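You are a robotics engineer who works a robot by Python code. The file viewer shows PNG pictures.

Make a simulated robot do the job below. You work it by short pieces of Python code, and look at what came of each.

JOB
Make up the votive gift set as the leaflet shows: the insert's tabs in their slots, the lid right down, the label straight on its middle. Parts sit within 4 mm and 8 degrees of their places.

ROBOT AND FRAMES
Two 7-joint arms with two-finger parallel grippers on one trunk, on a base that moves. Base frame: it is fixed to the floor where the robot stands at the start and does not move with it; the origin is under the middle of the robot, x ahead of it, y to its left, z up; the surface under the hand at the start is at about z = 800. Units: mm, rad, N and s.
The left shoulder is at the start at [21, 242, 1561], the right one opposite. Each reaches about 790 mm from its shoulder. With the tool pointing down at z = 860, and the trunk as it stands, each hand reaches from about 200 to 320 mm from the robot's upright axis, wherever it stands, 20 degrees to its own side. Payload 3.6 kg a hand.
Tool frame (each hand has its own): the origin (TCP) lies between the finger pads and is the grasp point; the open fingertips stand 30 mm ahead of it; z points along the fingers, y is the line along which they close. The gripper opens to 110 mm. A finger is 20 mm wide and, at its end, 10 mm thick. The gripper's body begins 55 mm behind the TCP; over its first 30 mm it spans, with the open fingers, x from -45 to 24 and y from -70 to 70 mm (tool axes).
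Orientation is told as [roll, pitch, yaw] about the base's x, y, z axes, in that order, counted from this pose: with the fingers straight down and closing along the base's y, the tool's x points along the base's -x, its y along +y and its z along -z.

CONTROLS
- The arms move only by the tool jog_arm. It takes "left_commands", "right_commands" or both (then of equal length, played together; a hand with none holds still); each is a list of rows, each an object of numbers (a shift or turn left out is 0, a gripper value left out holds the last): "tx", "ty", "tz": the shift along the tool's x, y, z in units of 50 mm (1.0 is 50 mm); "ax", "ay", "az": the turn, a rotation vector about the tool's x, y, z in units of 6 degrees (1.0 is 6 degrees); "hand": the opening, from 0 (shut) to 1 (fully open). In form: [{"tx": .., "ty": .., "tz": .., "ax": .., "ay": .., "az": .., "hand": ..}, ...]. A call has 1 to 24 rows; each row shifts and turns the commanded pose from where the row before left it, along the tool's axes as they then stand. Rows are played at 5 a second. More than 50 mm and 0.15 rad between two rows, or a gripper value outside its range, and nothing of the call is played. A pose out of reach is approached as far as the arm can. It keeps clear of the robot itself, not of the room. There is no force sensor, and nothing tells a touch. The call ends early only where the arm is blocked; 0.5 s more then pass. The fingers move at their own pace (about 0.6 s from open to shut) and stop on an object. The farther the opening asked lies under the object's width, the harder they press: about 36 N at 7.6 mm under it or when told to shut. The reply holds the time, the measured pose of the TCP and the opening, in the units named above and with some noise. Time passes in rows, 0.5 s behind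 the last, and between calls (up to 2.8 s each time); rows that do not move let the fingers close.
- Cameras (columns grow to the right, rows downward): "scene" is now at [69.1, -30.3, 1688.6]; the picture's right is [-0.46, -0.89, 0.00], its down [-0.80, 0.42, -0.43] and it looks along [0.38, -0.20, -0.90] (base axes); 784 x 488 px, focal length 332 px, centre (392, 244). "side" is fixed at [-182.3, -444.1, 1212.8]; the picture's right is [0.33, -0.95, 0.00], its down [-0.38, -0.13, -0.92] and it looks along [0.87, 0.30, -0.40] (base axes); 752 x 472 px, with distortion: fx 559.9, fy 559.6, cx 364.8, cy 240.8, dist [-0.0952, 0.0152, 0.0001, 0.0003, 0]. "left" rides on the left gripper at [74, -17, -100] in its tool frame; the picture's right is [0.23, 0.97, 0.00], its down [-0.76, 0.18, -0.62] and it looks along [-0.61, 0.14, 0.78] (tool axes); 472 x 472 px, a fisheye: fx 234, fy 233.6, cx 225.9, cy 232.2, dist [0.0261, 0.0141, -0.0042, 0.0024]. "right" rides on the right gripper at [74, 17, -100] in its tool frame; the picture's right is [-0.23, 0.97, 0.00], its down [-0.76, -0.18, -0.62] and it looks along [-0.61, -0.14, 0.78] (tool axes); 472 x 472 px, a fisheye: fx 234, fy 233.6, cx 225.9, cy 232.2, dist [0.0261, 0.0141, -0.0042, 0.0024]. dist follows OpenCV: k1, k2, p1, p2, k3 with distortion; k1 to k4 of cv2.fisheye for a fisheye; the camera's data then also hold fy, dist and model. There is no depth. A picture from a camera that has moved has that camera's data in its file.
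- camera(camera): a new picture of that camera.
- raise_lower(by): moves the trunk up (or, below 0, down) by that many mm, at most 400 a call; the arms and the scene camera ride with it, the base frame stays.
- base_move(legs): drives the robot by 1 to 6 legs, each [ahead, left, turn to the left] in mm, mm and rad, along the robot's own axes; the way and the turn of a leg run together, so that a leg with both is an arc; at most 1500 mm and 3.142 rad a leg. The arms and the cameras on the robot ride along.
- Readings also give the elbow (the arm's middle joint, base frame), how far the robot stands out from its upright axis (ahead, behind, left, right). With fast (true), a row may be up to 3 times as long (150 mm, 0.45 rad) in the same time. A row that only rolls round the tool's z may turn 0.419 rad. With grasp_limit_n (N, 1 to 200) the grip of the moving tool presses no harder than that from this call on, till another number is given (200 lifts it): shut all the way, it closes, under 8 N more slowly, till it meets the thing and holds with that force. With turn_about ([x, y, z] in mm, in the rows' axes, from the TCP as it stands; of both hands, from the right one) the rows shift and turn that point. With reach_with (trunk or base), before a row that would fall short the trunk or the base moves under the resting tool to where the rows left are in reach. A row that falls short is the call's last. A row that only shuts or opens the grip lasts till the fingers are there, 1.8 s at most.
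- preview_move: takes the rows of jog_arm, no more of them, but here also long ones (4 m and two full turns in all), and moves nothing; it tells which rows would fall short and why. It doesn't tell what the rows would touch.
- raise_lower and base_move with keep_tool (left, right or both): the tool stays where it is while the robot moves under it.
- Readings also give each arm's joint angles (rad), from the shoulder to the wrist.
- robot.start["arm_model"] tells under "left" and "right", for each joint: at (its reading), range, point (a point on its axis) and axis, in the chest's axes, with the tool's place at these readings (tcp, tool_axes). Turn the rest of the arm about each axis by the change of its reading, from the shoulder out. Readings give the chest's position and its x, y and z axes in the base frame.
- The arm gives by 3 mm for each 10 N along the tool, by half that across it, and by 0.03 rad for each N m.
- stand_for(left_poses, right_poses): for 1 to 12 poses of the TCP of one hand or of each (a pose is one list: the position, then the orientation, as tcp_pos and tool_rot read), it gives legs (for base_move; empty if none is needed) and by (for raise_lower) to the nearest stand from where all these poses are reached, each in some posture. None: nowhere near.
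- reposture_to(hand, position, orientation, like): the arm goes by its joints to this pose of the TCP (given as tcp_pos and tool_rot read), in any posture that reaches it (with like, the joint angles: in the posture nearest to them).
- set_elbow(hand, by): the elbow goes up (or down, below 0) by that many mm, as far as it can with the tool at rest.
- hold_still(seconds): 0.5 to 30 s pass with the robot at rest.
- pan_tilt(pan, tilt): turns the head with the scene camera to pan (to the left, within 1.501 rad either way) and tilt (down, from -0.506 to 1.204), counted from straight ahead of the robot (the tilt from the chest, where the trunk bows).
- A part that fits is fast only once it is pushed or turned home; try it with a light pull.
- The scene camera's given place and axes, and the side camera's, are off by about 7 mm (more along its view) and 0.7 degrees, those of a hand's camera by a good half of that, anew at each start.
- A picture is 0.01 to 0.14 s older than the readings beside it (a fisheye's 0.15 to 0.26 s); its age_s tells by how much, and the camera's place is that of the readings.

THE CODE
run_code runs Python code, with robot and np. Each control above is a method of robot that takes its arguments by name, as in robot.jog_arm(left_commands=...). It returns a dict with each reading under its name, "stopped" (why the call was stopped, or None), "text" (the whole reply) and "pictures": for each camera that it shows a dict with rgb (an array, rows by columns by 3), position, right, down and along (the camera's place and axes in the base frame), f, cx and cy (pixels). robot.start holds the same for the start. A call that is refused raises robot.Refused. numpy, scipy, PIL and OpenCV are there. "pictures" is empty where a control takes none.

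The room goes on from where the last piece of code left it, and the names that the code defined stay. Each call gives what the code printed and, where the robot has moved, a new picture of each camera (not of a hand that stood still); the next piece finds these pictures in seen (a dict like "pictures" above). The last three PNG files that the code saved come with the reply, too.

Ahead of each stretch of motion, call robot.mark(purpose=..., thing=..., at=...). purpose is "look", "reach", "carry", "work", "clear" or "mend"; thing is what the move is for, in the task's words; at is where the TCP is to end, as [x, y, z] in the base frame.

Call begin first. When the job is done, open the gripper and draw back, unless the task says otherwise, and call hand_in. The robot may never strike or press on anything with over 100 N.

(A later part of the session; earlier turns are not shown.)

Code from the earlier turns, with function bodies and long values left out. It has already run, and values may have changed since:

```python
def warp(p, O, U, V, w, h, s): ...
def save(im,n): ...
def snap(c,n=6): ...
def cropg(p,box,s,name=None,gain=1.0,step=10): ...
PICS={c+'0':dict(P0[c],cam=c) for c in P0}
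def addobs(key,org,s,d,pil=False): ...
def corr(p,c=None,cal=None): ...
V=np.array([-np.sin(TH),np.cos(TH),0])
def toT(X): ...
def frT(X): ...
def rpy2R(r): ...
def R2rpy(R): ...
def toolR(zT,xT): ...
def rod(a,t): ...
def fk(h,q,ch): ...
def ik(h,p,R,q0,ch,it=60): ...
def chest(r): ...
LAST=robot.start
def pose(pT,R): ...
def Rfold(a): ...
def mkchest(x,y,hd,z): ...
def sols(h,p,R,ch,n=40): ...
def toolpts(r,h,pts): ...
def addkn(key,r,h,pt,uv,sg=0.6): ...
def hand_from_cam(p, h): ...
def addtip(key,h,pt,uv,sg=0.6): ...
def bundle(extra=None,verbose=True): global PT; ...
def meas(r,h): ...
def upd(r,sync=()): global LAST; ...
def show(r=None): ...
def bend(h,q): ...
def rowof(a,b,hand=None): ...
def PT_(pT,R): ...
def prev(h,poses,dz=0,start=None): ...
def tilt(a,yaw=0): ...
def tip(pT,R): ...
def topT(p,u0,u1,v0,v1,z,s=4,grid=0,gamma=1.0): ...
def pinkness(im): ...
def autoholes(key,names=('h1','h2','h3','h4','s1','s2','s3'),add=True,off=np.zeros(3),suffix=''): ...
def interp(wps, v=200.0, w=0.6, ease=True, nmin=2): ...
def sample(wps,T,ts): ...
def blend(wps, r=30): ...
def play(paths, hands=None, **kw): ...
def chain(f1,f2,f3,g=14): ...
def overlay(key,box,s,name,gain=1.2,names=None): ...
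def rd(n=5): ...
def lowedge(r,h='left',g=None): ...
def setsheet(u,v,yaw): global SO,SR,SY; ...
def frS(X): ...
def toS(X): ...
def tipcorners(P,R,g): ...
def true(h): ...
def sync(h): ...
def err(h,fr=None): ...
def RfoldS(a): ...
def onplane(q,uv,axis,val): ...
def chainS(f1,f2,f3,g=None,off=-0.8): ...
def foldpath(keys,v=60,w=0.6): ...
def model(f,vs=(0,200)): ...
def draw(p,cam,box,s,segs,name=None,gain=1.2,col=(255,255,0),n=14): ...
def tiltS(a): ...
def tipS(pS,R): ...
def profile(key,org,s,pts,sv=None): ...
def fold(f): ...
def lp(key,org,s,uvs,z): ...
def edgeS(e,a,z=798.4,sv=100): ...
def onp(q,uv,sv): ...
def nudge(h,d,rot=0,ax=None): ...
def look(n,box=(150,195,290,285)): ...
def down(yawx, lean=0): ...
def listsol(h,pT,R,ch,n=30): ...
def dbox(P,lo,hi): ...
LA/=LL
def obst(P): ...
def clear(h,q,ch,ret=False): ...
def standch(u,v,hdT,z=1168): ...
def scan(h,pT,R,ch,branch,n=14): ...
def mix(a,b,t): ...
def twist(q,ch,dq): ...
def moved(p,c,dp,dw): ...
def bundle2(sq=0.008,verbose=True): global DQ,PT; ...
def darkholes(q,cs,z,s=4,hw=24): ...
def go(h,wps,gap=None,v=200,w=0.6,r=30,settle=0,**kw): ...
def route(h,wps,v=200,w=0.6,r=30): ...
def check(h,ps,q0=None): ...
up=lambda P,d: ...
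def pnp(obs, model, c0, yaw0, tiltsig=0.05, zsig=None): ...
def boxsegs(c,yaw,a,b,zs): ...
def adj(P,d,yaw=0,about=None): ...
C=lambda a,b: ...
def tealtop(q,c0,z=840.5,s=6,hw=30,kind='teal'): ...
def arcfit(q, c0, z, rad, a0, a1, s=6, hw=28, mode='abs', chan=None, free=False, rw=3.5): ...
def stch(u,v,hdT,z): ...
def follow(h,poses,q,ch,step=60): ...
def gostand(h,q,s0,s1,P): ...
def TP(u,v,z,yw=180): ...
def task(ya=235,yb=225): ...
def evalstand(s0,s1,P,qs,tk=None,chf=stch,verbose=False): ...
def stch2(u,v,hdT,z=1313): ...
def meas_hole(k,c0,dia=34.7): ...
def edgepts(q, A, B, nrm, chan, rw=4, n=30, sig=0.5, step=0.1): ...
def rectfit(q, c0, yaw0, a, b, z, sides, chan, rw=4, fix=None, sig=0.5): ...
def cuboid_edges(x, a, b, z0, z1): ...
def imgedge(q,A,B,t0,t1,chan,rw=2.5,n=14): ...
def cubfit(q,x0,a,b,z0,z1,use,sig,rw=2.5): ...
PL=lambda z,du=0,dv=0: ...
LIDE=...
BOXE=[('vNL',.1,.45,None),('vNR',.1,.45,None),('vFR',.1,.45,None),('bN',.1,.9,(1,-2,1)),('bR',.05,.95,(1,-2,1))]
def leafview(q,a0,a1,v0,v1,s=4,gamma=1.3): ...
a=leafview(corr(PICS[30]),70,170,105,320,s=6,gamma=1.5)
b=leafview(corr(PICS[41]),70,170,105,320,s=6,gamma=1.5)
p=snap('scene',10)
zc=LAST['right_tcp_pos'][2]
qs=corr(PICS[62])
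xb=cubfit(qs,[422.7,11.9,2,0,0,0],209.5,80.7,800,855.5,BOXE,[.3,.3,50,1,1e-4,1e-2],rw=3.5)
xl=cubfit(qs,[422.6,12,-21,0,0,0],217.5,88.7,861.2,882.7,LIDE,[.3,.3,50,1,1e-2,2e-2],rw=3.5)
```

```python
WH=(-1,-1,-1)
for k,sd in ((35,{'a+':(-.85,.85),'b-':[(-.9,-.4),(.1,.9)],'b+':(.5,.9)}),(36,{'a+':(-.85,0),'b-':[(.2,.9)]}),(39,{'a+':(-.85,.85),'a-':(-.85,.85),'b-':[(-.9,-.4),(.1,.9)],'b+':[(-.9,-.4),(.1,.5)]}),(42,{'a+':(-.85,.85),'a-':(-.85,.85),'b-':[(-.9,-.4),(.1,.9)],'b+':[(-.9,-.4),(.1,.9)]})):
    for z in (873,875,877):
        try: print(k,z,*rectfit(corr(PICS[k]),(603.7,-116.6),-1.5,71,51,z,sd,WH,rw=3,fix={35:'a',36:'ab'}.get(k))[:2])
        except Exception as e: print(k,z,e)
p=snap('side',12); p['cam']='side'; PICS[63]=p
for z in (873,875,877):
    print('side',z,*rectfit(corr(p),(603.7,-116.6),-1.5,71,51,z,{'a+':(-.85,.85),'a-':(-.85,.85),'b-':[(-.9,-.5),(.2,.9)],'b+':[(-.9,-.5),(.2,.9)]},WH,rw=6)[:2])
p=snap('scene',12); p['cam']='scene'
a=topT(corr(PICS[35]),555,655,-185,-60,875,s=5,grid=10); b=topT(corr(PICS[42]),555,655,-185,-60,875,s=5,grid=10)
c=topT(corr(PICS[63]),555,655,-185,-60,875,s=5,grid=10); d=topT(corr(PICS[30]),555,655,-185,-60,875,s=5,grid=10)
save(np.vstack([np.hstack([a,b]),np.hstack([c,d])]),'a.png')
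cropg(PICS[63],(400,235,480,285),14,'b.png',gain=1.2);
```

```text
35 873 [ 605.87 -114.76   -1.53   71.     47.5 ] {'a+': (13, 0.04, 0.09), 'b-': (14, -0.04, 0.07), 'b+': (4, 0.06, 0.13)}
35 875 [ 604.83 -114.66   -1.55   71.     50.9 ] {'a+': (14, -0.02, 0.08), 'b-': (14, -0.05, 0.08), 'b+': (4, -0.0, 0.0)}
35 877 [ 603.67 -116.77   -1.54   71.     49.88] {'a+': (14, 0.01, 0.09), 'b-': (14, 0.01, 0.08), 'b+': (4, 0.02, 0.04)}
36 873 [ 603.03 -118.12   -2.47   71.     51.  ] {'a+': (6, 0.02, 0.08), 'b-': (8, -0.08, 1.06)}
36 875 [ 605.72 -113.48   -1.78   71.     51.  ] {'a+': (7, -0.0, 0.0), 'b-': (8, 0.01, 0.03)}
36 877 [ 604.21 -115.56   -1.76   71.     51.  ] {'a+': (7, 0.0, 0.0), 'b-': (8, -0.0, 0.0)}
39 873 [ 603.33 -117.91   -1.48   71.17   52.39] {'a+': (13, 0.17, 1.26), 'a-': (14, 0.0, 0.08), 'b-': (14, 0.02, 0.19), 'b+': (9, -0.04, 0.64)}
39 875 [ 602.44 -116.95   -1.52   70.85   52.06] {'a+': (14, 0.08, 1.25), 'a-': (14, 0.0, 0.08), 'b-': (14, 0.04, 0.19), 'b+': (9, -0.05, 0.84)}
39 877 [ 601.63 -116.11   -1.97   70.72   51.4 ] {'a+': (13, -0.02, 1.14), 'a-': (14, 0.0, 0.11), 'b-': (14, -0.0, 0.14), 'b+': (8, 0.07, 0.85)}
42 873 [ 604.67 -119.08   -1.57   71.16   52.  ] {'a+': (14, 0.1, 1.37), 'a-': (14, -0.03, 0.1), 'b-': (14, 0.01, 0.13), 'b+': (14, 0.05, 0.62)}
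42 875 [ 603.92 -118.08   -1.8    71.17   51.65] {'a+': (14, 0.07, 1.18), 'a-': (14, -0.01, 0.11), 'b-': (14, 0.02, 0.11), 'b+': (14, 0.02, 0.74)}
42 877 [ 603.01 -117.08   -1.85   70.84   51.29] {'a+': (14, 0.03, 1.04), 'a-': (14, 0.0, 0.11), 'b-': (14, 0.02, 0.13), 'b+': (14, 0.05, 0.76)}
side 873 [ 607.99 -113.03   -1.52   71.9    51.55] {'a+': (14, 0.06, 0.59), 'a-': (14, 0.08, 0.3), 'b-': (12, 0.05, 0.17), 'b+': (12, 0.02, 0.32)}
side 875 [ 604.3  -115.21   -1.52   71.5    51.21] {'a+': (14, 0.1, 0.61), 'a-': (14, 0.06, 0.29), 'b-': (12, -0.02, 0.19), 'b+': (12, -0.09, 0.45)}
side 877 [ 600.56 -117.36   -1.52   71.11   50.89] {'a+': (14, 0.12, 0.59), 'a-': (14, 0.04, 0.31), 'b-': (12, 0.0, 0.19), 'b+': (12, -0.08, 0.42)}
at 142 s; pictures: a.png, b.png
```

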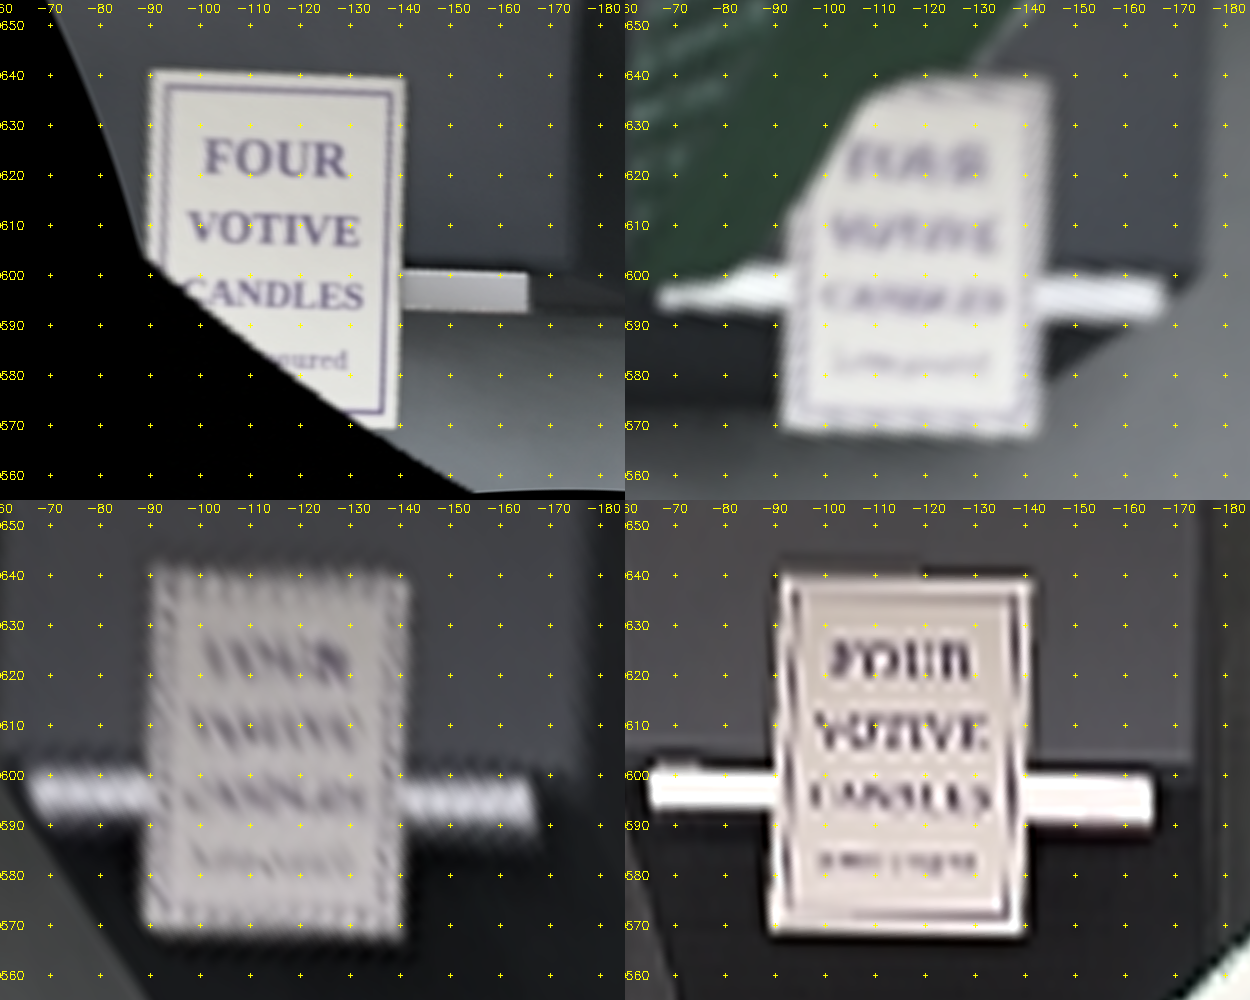

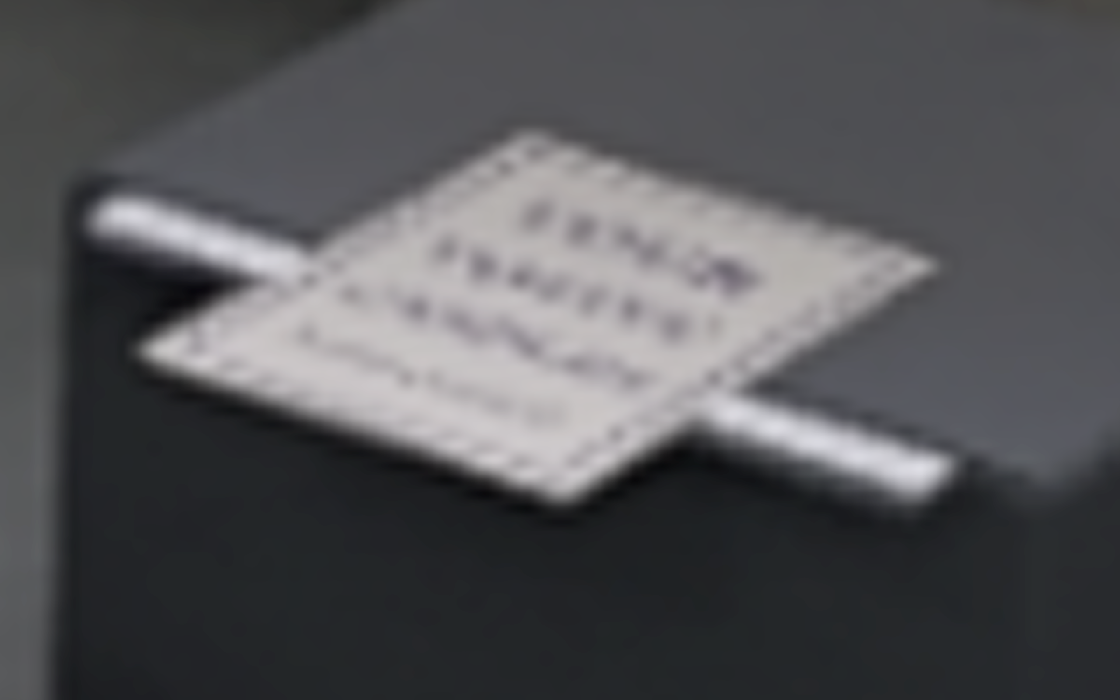

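```python
robot.mark(purpose='work',thing='lid',at=[float(x) for x in frT([422.5,10.7,871])])
r=play({'right':[PL(z,-0.3,-0.2) for z in (873.5,870,867,867,870)]})
robot.mark(purpose='clear',thing='lid',at=[float(x) for x in frT([422.5,10.7,915])])
r=play({'right':[PL(870.5,-0.3,-0.2)]},{'right':102},grasp_limit_n=8); print(r['right_finger_gap'])
wps=[TP(422.5,10.5,922),TP(565,-105,928,178.5),TP(579.3,-115.6,925,178.5),TP(579.3,-115.6,914,178.5)]
ps=route('right',wps,v=200,r=20); ps+=[ps[-1]]*2
print([tuple(int(x) for x in toT(p_[0]).round()) for p_ in ps])
gs=[102]*3+[64]*(len(ps)-3)
if r['right_finger_gap']>98 and check('right',ps):
    robot.mark(purpose='reach',thing='label',at=[float(x) for x in frT([579.3,-115.6,902])])
    r=play({'right':ps},{'right':gs}); show(); err('right')
    PICS[64]=snap('right'); PICS[64]['cam']='right'; PICS[65]=snap('side',8); PICS[65]['cam']='side'
    save(topT(corr(PICS[64]),550,660,-185,-50,875.5,s=7,grid=10),'a.png'); cropg(PICS[65],(190,180,520,380),4,'b.png',gain=1.3)
    qs=corr(PICS[65])
    xb=cubfit(qs,[422.7,11.9,0,0,0,0],209.5,80.7,800,855.5,BOXE,[50,50,.01,1,1e-4,1e-4])
    xl=cubfit(qs,[xb[0],xb[1],-25.4,0,0,0],217.5,88.7,861.2,882.7,LIDE,[.3,.3,50,1,1e-2,2e-2]); print('lid top',882.7+xl[2])
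```

```text
101.8
[(423, 11, 889), (431, 4, 921), (459, -19, 924), (487, -42, 925), (515, -65, 926), (544, -88, 927), (572, -110, 927), (579, -116, 914), (579, -116, 914), (579, -116, 914)]
10 rows; every row is in reach ; min clear (24, 'leaf') end (93, 'disp') [ 0.82  1.72 -1.62  1.75  1.76 -0.83  1.12]
t 146.6 stopped None base [40.5, 97.1, 0.512] chest [58.3, 110.6, 1310.5]
left [  -1.9  668.6 1021.6] z [ 0.132  0.112 -0.985] x [-0.745 -0.645 -0.173] gap 55.3  err [-0.1 -0.3 -1. ] rot [0. 0. 0.] 
    q [0.761, 1.244, -0.876, 1.958, 1.7, -1.648, 1.002] elbow [-300.  558. 1228.]
right [ 577.4 -117.1  916. ] z [ 0.001 -0.003 -1.   ] x [-1.     0.028 -0.001] gap 74.9  err [-1.9 -1.5  2. ] rot [-0.2 -0.1 -0.1] 
    q [0.754, 1.73, -1.56, 1.758, 1.751, -0.822, 1.133] elbow [ 441. -239. 1329.]
right true T [ 578.8 -117.5  916.1] err [-0.5 -1.9  2.1] rot [-0.26 -0.04 -0.24]
[422.68  12.    -0.  ] [ 0.35 -0.   -0.  ] {'vNL': -0.1, 'vNR': 0.07, 'vFR': -0.01, 'bN': -0.15, 'bR': 0.05}
[422.45  12.12 -24.71] [ 0.12  0.26 -0.03] {'vNL': -0.01, 'vNR': 0.09, 'vFR': 0.2, 'tN': 0.21, 'tR': 0.1, 'tF': -0.09, 'tL': 0.0, 'bN': -0.19, 'bR': -0.2}
lid top 857.9895407434002
at 147 s; pictures: scene, right, side, a.png, b.png
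```

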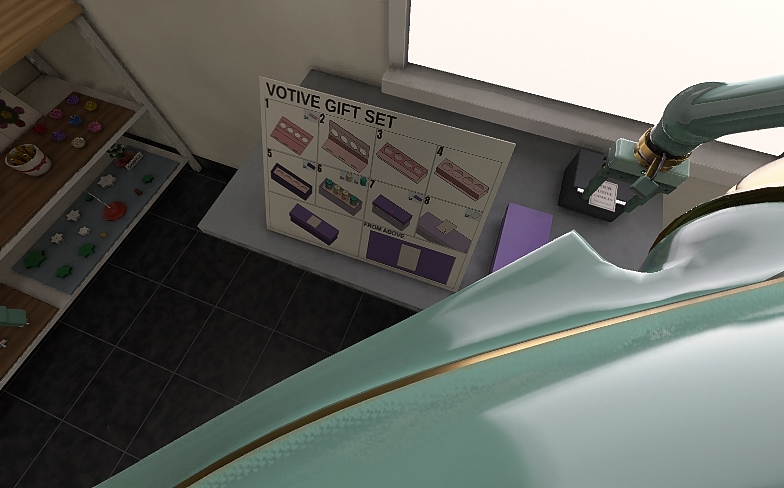

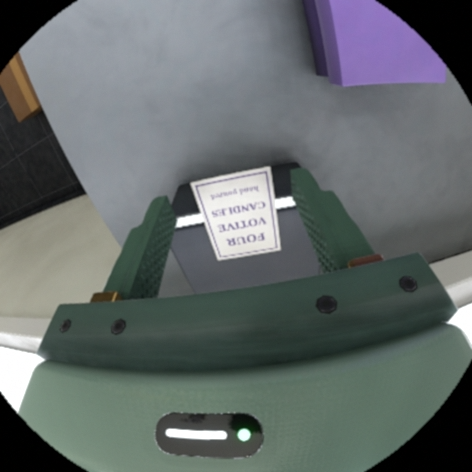

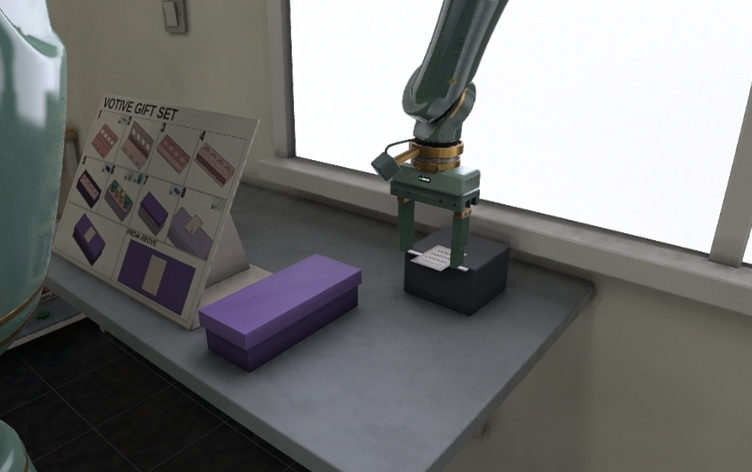

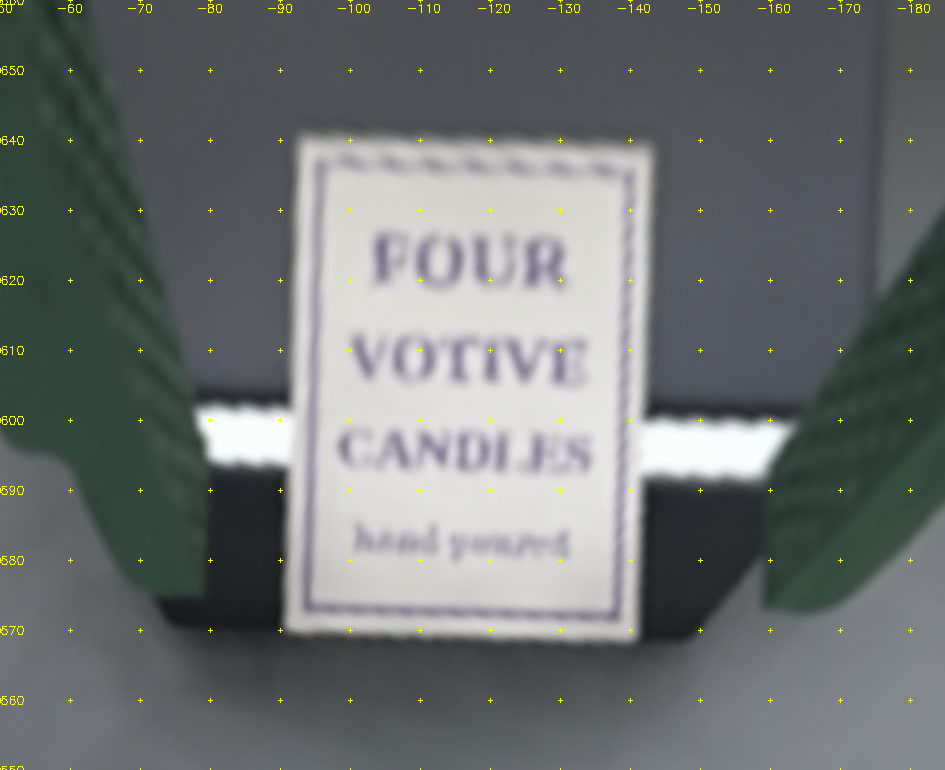

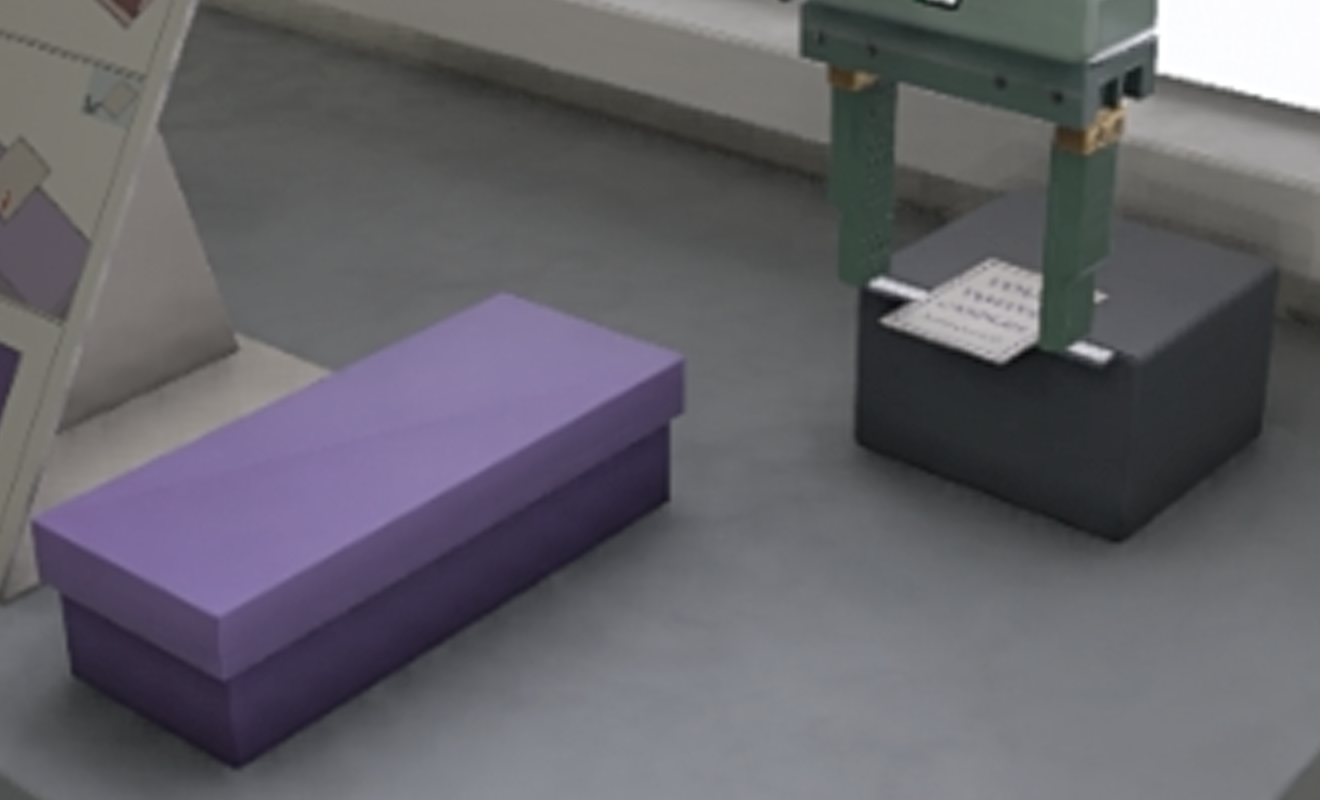

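```python
SD={'a+':(-.85,.85),'a-':(-.85,.85),'b-':[(-.9,-.45),(.05,.9)],'b+':[(-.9,-.45),(.05,.9)]}
Pt,Rt=hand_from_cam(PICS[64],'right'); print(toT(Pt), np.degrees(np.arctan2(*toT(Rt[:,0])[1::-1])))
for z in (873.5,874.5,875.5,876.5): print(z,*rectfit(corr(PICS[64]),(604.5,-116.8),-1.5,71,50.5,z,SD,WH,rw=2.5,sig=0.4)[:2])
# fingertips in the side picture, to tie the side camera to the hand
qs=corr(PICS[65]); g=LAST['right_finger_gap']; segs=[]
for sg in (1,-1):
    c=[Pt+Rt@np.array([x,sg*y,30]) for x,y in ((10,g/2),(10,g/2+10),(-10,g/2+10),(-10,g/2))]
    segs+=[(c[i],c[(i+1)%4]) for i in range(4)]
cs=[frT([604.5+35.3*i*np.cos(.027)+25.2*j*np.sin(.027),-116.8-35.3*i*np.sin(.027)+25.2*j,875.5]) for i,j in ((-1,-1),(-1,1),(1,1),(1,-1))]
segs+=[(cs[i],cs[(i+1)%4]) for i in range(4)]
draw(PICS[65],'side',np.array((390,225,480,280)),13,segs,'a.png',n=8);
```

```text
[ 578.821 -117.484  915.996] 178.26347306547416
873.5 [ 605.85 -117.04   -1.74   71.63   51.19] {'a+': (14, 0.01, 0.11), 'a-': (14, 0.0, 0.08), 'b-': (15, 0.0, 0.06), 'b+': (15, 0.01, 0.08)}
874.5 [ 605.13 -116.93   -1.72   71.1    50.81] {'a+': (14, 0.01, 0.11), 'a-': (14, -0.02, 0.07), 'b-': (15, -0.01, 0.06), 'b+': (15, -0.0, 0.07)}
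875.5 [ 604.42 -116.81   -1.71   70.54   50.42] {'a+': (14, 0.02, 0.11), 'a-': (14, -0.01, 0.07), 'b-': (14, -0.0, 0.05), 'b+': (14, -0.01, 0.08)}
876.5 [ 603.72 -116.7    -1.72   70.01   50.03] {'a+': (14, 0.0, 0.11), 'a-': (14, -0.02, 0.07), 'b-': (14, -0.0, 0.06), 'b+': (14, 0.01, 0.08)}
at 147 s; pictures: a.png
```

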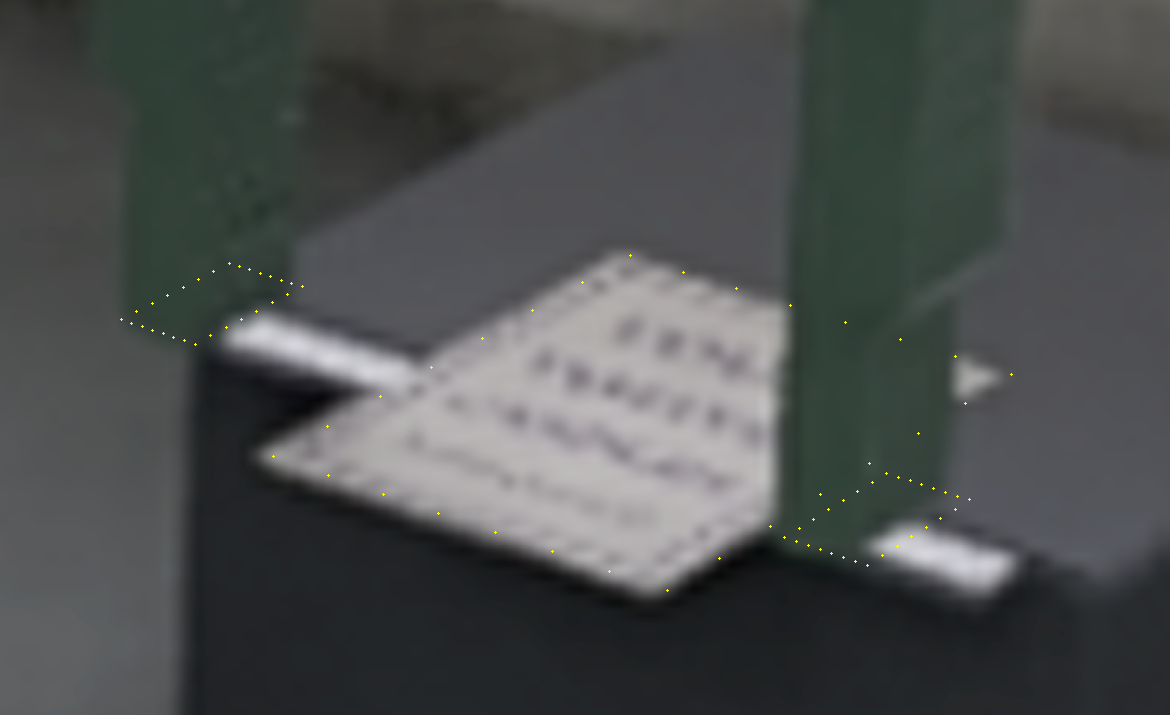

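```python
Pg=TP(579.6,-114.7,901.2,178.5)
r=play({'right':[up(Pg,9),up(Pg,3),Pg,Pg,Pg]},{'right':58}); show(); err('right')
PICS[66]=snap('right'); PICS[66]['cam']='right'; PICS[67]=snap('side',8); PICS[67]['cam']='side'
Pt,Rt=hand_from_cam(PICS[66],'right'); print(toT(Pt))
for z in (874.5,875.5,876.5): print(z,*rectfit(corr(PICS[66]),(604.5,-116.8),-1.7,70.5,50.4,z,{'a+':(-.85,.85),'a-':(-.85,.85),'b-':[(.05,.9)],'b+':[(.05,.9)]},WH,rw=2.5,sig=0.4)[:2])
save(topT(corr(PICS[66]),550,660,-185,-50,875.5,s=7,grid=10),'a.png'); cropg(PICS[67],(390,225,480,285),13,'b.png',gain=1.4);
```

```text
t 148.5 stopped None base [40.5, 97.1, 0.51] chest [58.4, 110.7, 1310.5]
left [  -1.8  668.7 1021.5] z [ 0.132  0.112 -0.985] x [-0.745 -0.645 -0.173] gap 55.3  err [-0.1 -0.1 -1.1] rot [0. 0. 0.] 
    q [0.761, 1.244, -0.876, 1.958, 1.7, -1.648, 1.0] elbow [-300.  558. 1228.]
right [ 578.4 -114.5  900.9] z [-0.001 -0.003 -1.   ] x [-1.     0.028  0.001] gap 58.6  err [-1.2  0.2 -0.3] rot [-0.2  0.1 -0.1] 
    q [0.74, 1.691, -1.573, 1.726, 1.731, -0.794, 1.136] elbow [ 443. -237. 1315.]
right true T [ 578.2 -114.2  900.4] err [-1.4  0.5 -0.8] rot [-0.35  0.1  -0.18]
[ 578.182 -114.2    900.444]
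874.5 [ 603.71 -115.72   -1.61   70.53   50.23] {'a+': (14, 0.03, 0.09), 'a-': (14, -0.01, 0.06), 'b-': (9, 0.02, 0.04), 'b+': (9, -0.01, 0.05)}
875.5 [ 602.91 -115.56   -1.65   69.94   49.79] {'a+': (14, 0.0, 0.11), 'a-': (14, -0.01, 0.05), 'b-': (9, 0.02, 0.06), 'b+': (9, 0.01, 0.06)}
876.5 [ 602.11 -115.42   -1.63   69.31   49.38] {'a+': (14, 0.02, 0.08), 'a-': (14, -0.01, 0.06), 'b-': (9, 0.04, 0.05), 'b+': (9, -0.02, 0.06)}
at 149 s; pictures: scene, right, side, a.png, b.png
```

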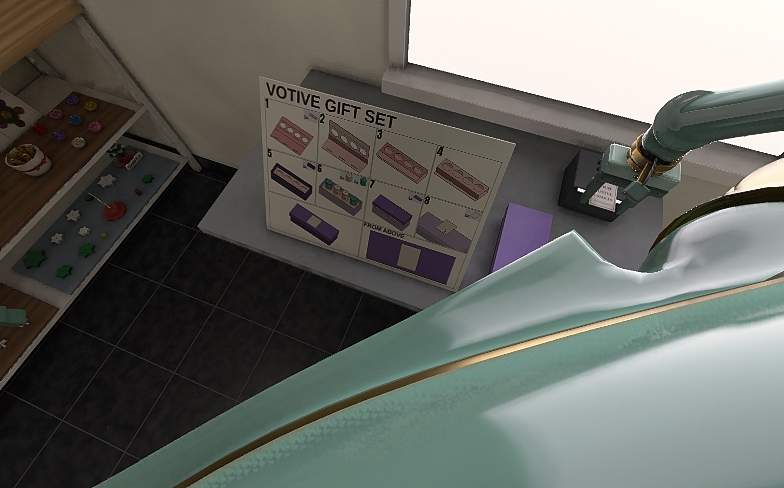

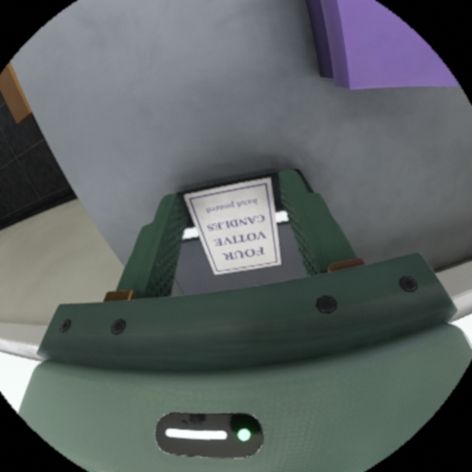

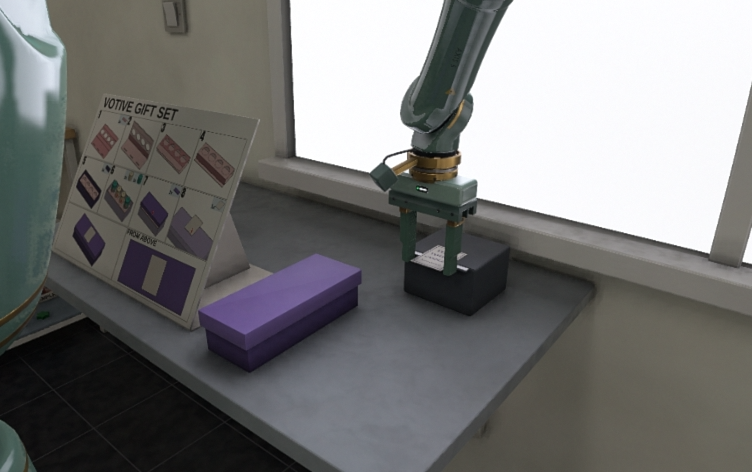

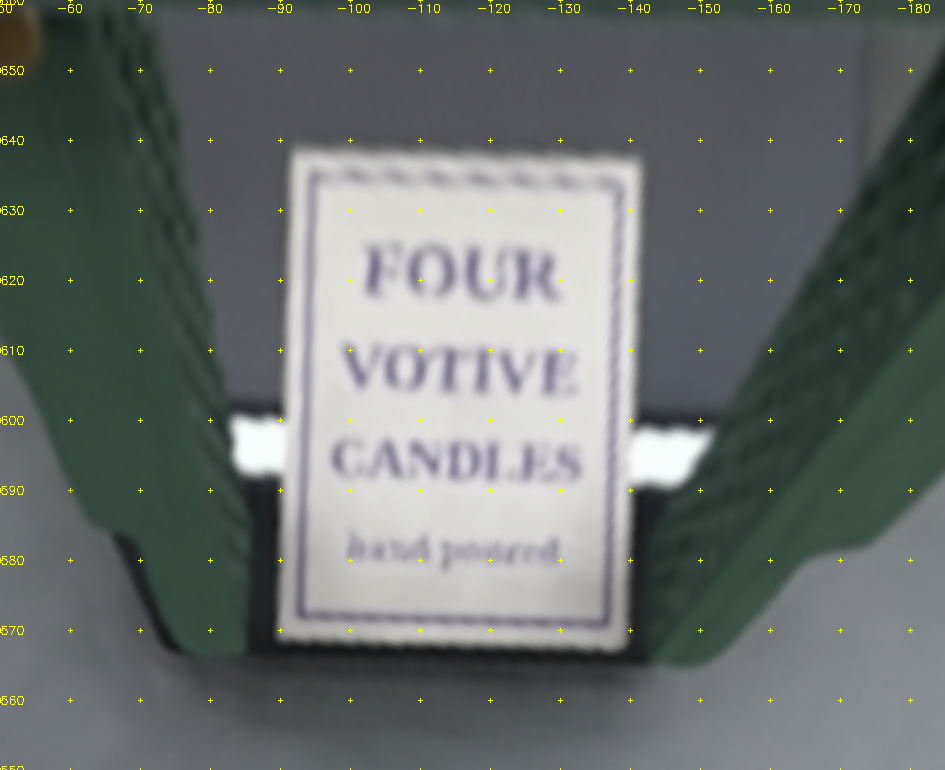

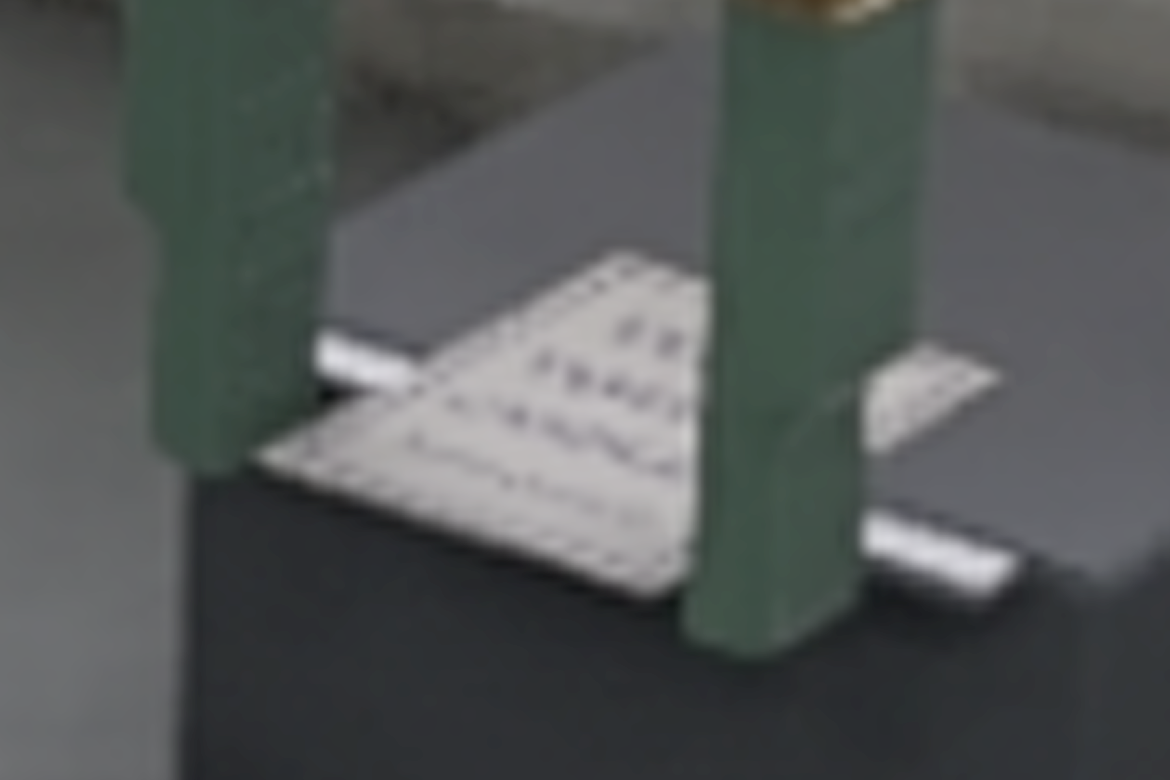

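```python
Pg=TP(580.2,-114.9,902.6,178.5)
r=play({'right':[Pg]},{'right':54})
r=play({'right':[Pg]},{'right':0},grasp_limit_n=7); show(); err('right')
def labelpose(k,zs=(-28,-27,-26,-25),SDs={'a+':(-.85,.85),'a-':(-.8,.8),'b-':[(.0,.9)],'b+':[(.0,.9)]}):
    q=corr(PICS[k]); Pt,Rt=hand_from_cam(PICS[k],'right'); xT=toT(Rt[:,0]); yw=np.degrees(np.arctan2(-xT[1],-xT[0])); c0=toT(Pt-24.5*Rt[:,0])
    for dz in zs:
        x,info,pts=rectfit(q,c0[:2],yw,70,50,Pt[2]+dz,SDs,WH,rw=3,sig=0.4)
        print(dz,x,'tool xy',(Rt.T@(frT([x[0],x[1],Pt[2]+dz])-Pt)).round(2),'dyaw',round(x[2]-yw,2),info)
PICS[68]=snap('right'); PICS[68]['cam']='right'; PICS[69]=snap('side',8); PICS[69]['cam']='side'
labelpose(68)
save(topT(corr(PICS[68]),550,660,-185,-50,875.5,s=7,grid=10),'a.png'); cropg(PICS[69],(390,225,480,285),13,'b.png',gain=1.4);
```

```text
t 150.4 stopped None base [40.5, 97.1, 0.512] chest [58.7, 110.7, 1310.4]
left [  -1.6  668.7 1021.5] z [ 0.132  0.112 -0.985] x [-0.745 -0.645 -0.173] gap 55.3  err [ 0.2 -0.2 -1.1] rot [0. 0. 0.] 
    q [0.761, 1.244, -0.876, 1.958, 1.7, -1.648, 1.0] elbow [-300.  558. 1228.]
right [ 579. -115.  904.] z [ 0.001 -0.003 -1.   ] x [-1.     0.03  -0.001] gap 49.8  err [-1.2 -0.1  1.4] rot [-0.2 -0.1 -0.2] 
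    q [0.74, 1.696, -1.571, 1.73, 1.731, -0.796, 1.136] elbow [ 442. -237. 1316.]
right true T [ 579.8 -114.5  903.6] err [-0.4  0.4  1. ] rot [-0.31 -0.04 -0.3 ]
-28 [ 604.43 -115.54   -1.72   70.8    50.43] tool xy [-24.59  -0.09  28.02] dyaw 0.08 {'a+': (14, -0.0, 0.1), 'a-': (13, -0.0, 0.08), 'b-': (10, -0.0, 0.04), 'b+': (10, -0.01, 0.08)}
-27 [ 603.64 -115.4    -1.74   70.2    49.98] tool xy [-23.79   0.02  27.02] dyaw 0.06 {'a+': (14, 0.01, 0.1), 'a-': (13, -0.01, 0.07), 'b-': (10, -0.03, 0.05), 'b+': (10, 0.03, 0.06)}
-26 [ 602.87 -115.23   -1.75   69.61   49.58] tool xy [-23.02   0.16  26.02] dyaw 0.05 {'a+': (14, 0.0, 0.09), 'a-': (13, -0.01, 0.05), 'b-': (10, -0.0, 0.04), 'b+': (10, -0.03, 0.06)}
-25 [ 602.09 -115.09   -1.77   68.99   49.13] tool xy [-22.24   0.27  25.02] dyaw 0.03 {'a+': (13, 0.05, 0.07), 'a-': (13, -0.01, 0.05), 'b-': (10, 0.0, 0.04), 'b+': (10, -0.01, 0.07)}
at 150 s; pictures: scene, right, side, a.png, b.png
```

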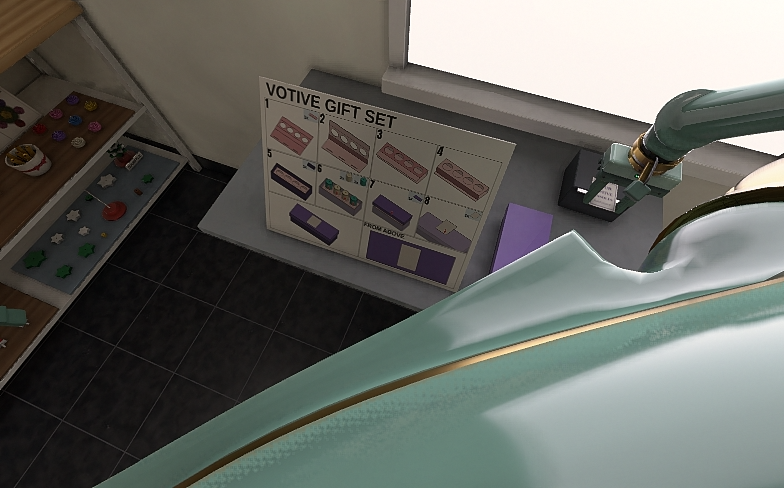

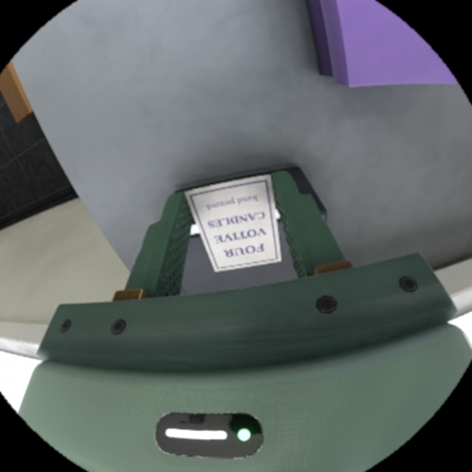

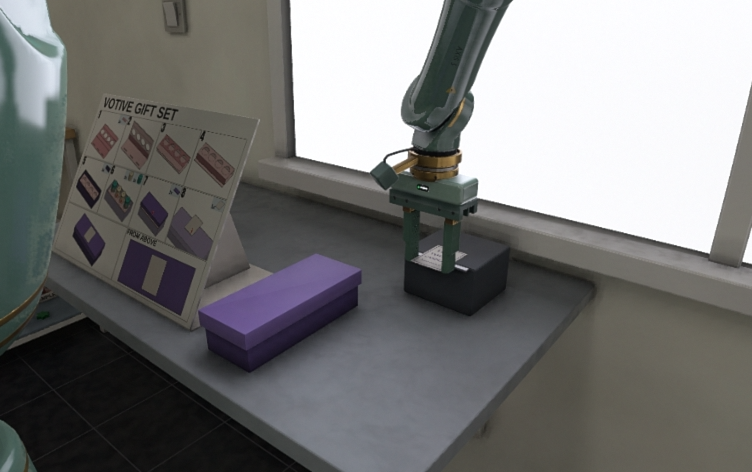

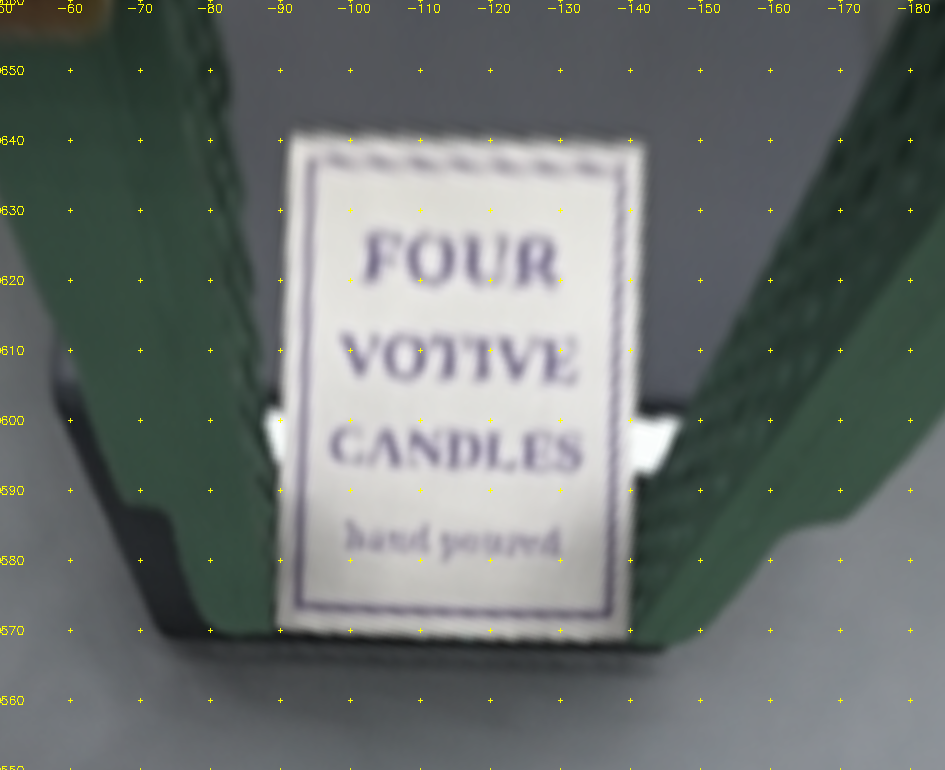

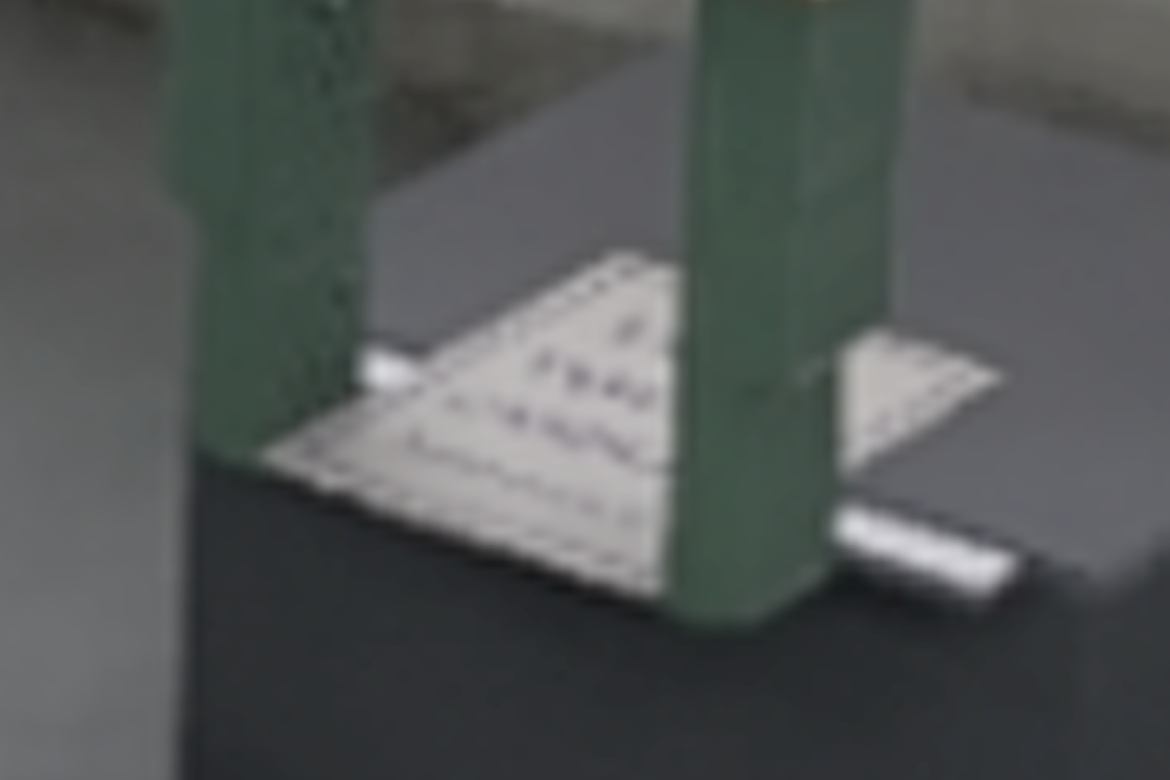

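```python
robot.mark(purpose='carry',thing='label',at=[float(x) for x in frT([422.5,-13,888])])
xd=Pg[1][:,0]
ps=[(Pg[0]+xd*d+np.array([0,0,z]),Pg[1]) for d,z in ((2,0),(5,0.3),(9,0.8),(13,1.5))]
r=play({'right':ps}); show(); err('right')
PICS[70]=snap('right'); PICS[70]['cam']='right'; PICS[71]=snap('side',8); PICS[71]['cam']='side'
try: labelpose(70,zs=(-28,-27,-26))
except Exception as e: print(e)
save(topT(corr(PICS[70]),540,660,-185,-50,876.5,s=7,grid=10),'a.png'); cropg(PICS[71],(385,225,475,285),13,'b.png',gain=1.4);
```

```text
t 152.2 stopped None base [40.5, 97.1, 0.51] chest [58.3, 110.7, 1310.5]
left [  -1.9  668.7 1021.6] z [ 0.132  0.112 -0.985] x [-0.745 -0.645 -0.173] gap 55.3  err [-0.2 -0.2 -1. ] rot [0. 0. 0.] 
    q [0.761, 1.244, -0.876, 1.958, 1.7, -1.648, 1.0] elbow [-300.  558. 1228.]
right [ 566.6 -114.3  903.8] z [ 0.     0.002 -1.   ] x [-1.     0.027 -0.   ] gap 32.9  err [-0.6  0.3 -0.3] rot [ 0.1 -0.  -0.1] 
    q [0.728, 1.717, -1.578, 1.78, 1.693, -0.771, 1.171] elbow [ 441. -237. 1321.]
right true T [ 566.4 -114.   904.6] err [-0.8  0.5  0.5] rot [ 0.02 -0.02 -0.29]
-28 [ 592.97 -116.68    1.55   70.     50.32] tool xy [-26.62  -1.85  28.01] dyaw 3.34 {'a+': (13, 0.08, 1.11), 'b-': (10, 0.01, 0.83), 'b+': (10, -0.0, 0.85)}
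-27 [ 592.86 -116.21    0.64   68.47   50.02] tool xy [-26.5   -1.38  27.01] dyaw 2.43 {'a+': (14, 0.04, 0.87), 'a-': (2, -0.0, 0.5), 'b-': (10, -0.08, 0.81), 'b+': (10, 0.03, 0.66)}
-26 [ 591.33 -115.99    0.16   69.49   49.23] tool xy [-24.96  -1.21  26.01] dyaw 1.95 {'a+': (13, -0.09, 0.68), 'a-': (1, -0.0, 0.0), 'b-': (10, -0.08, 0.79), 'b+': (9, 0.2, 0.86)}
at 152 s; pictures: scene, right, side, a.png, b.png
```

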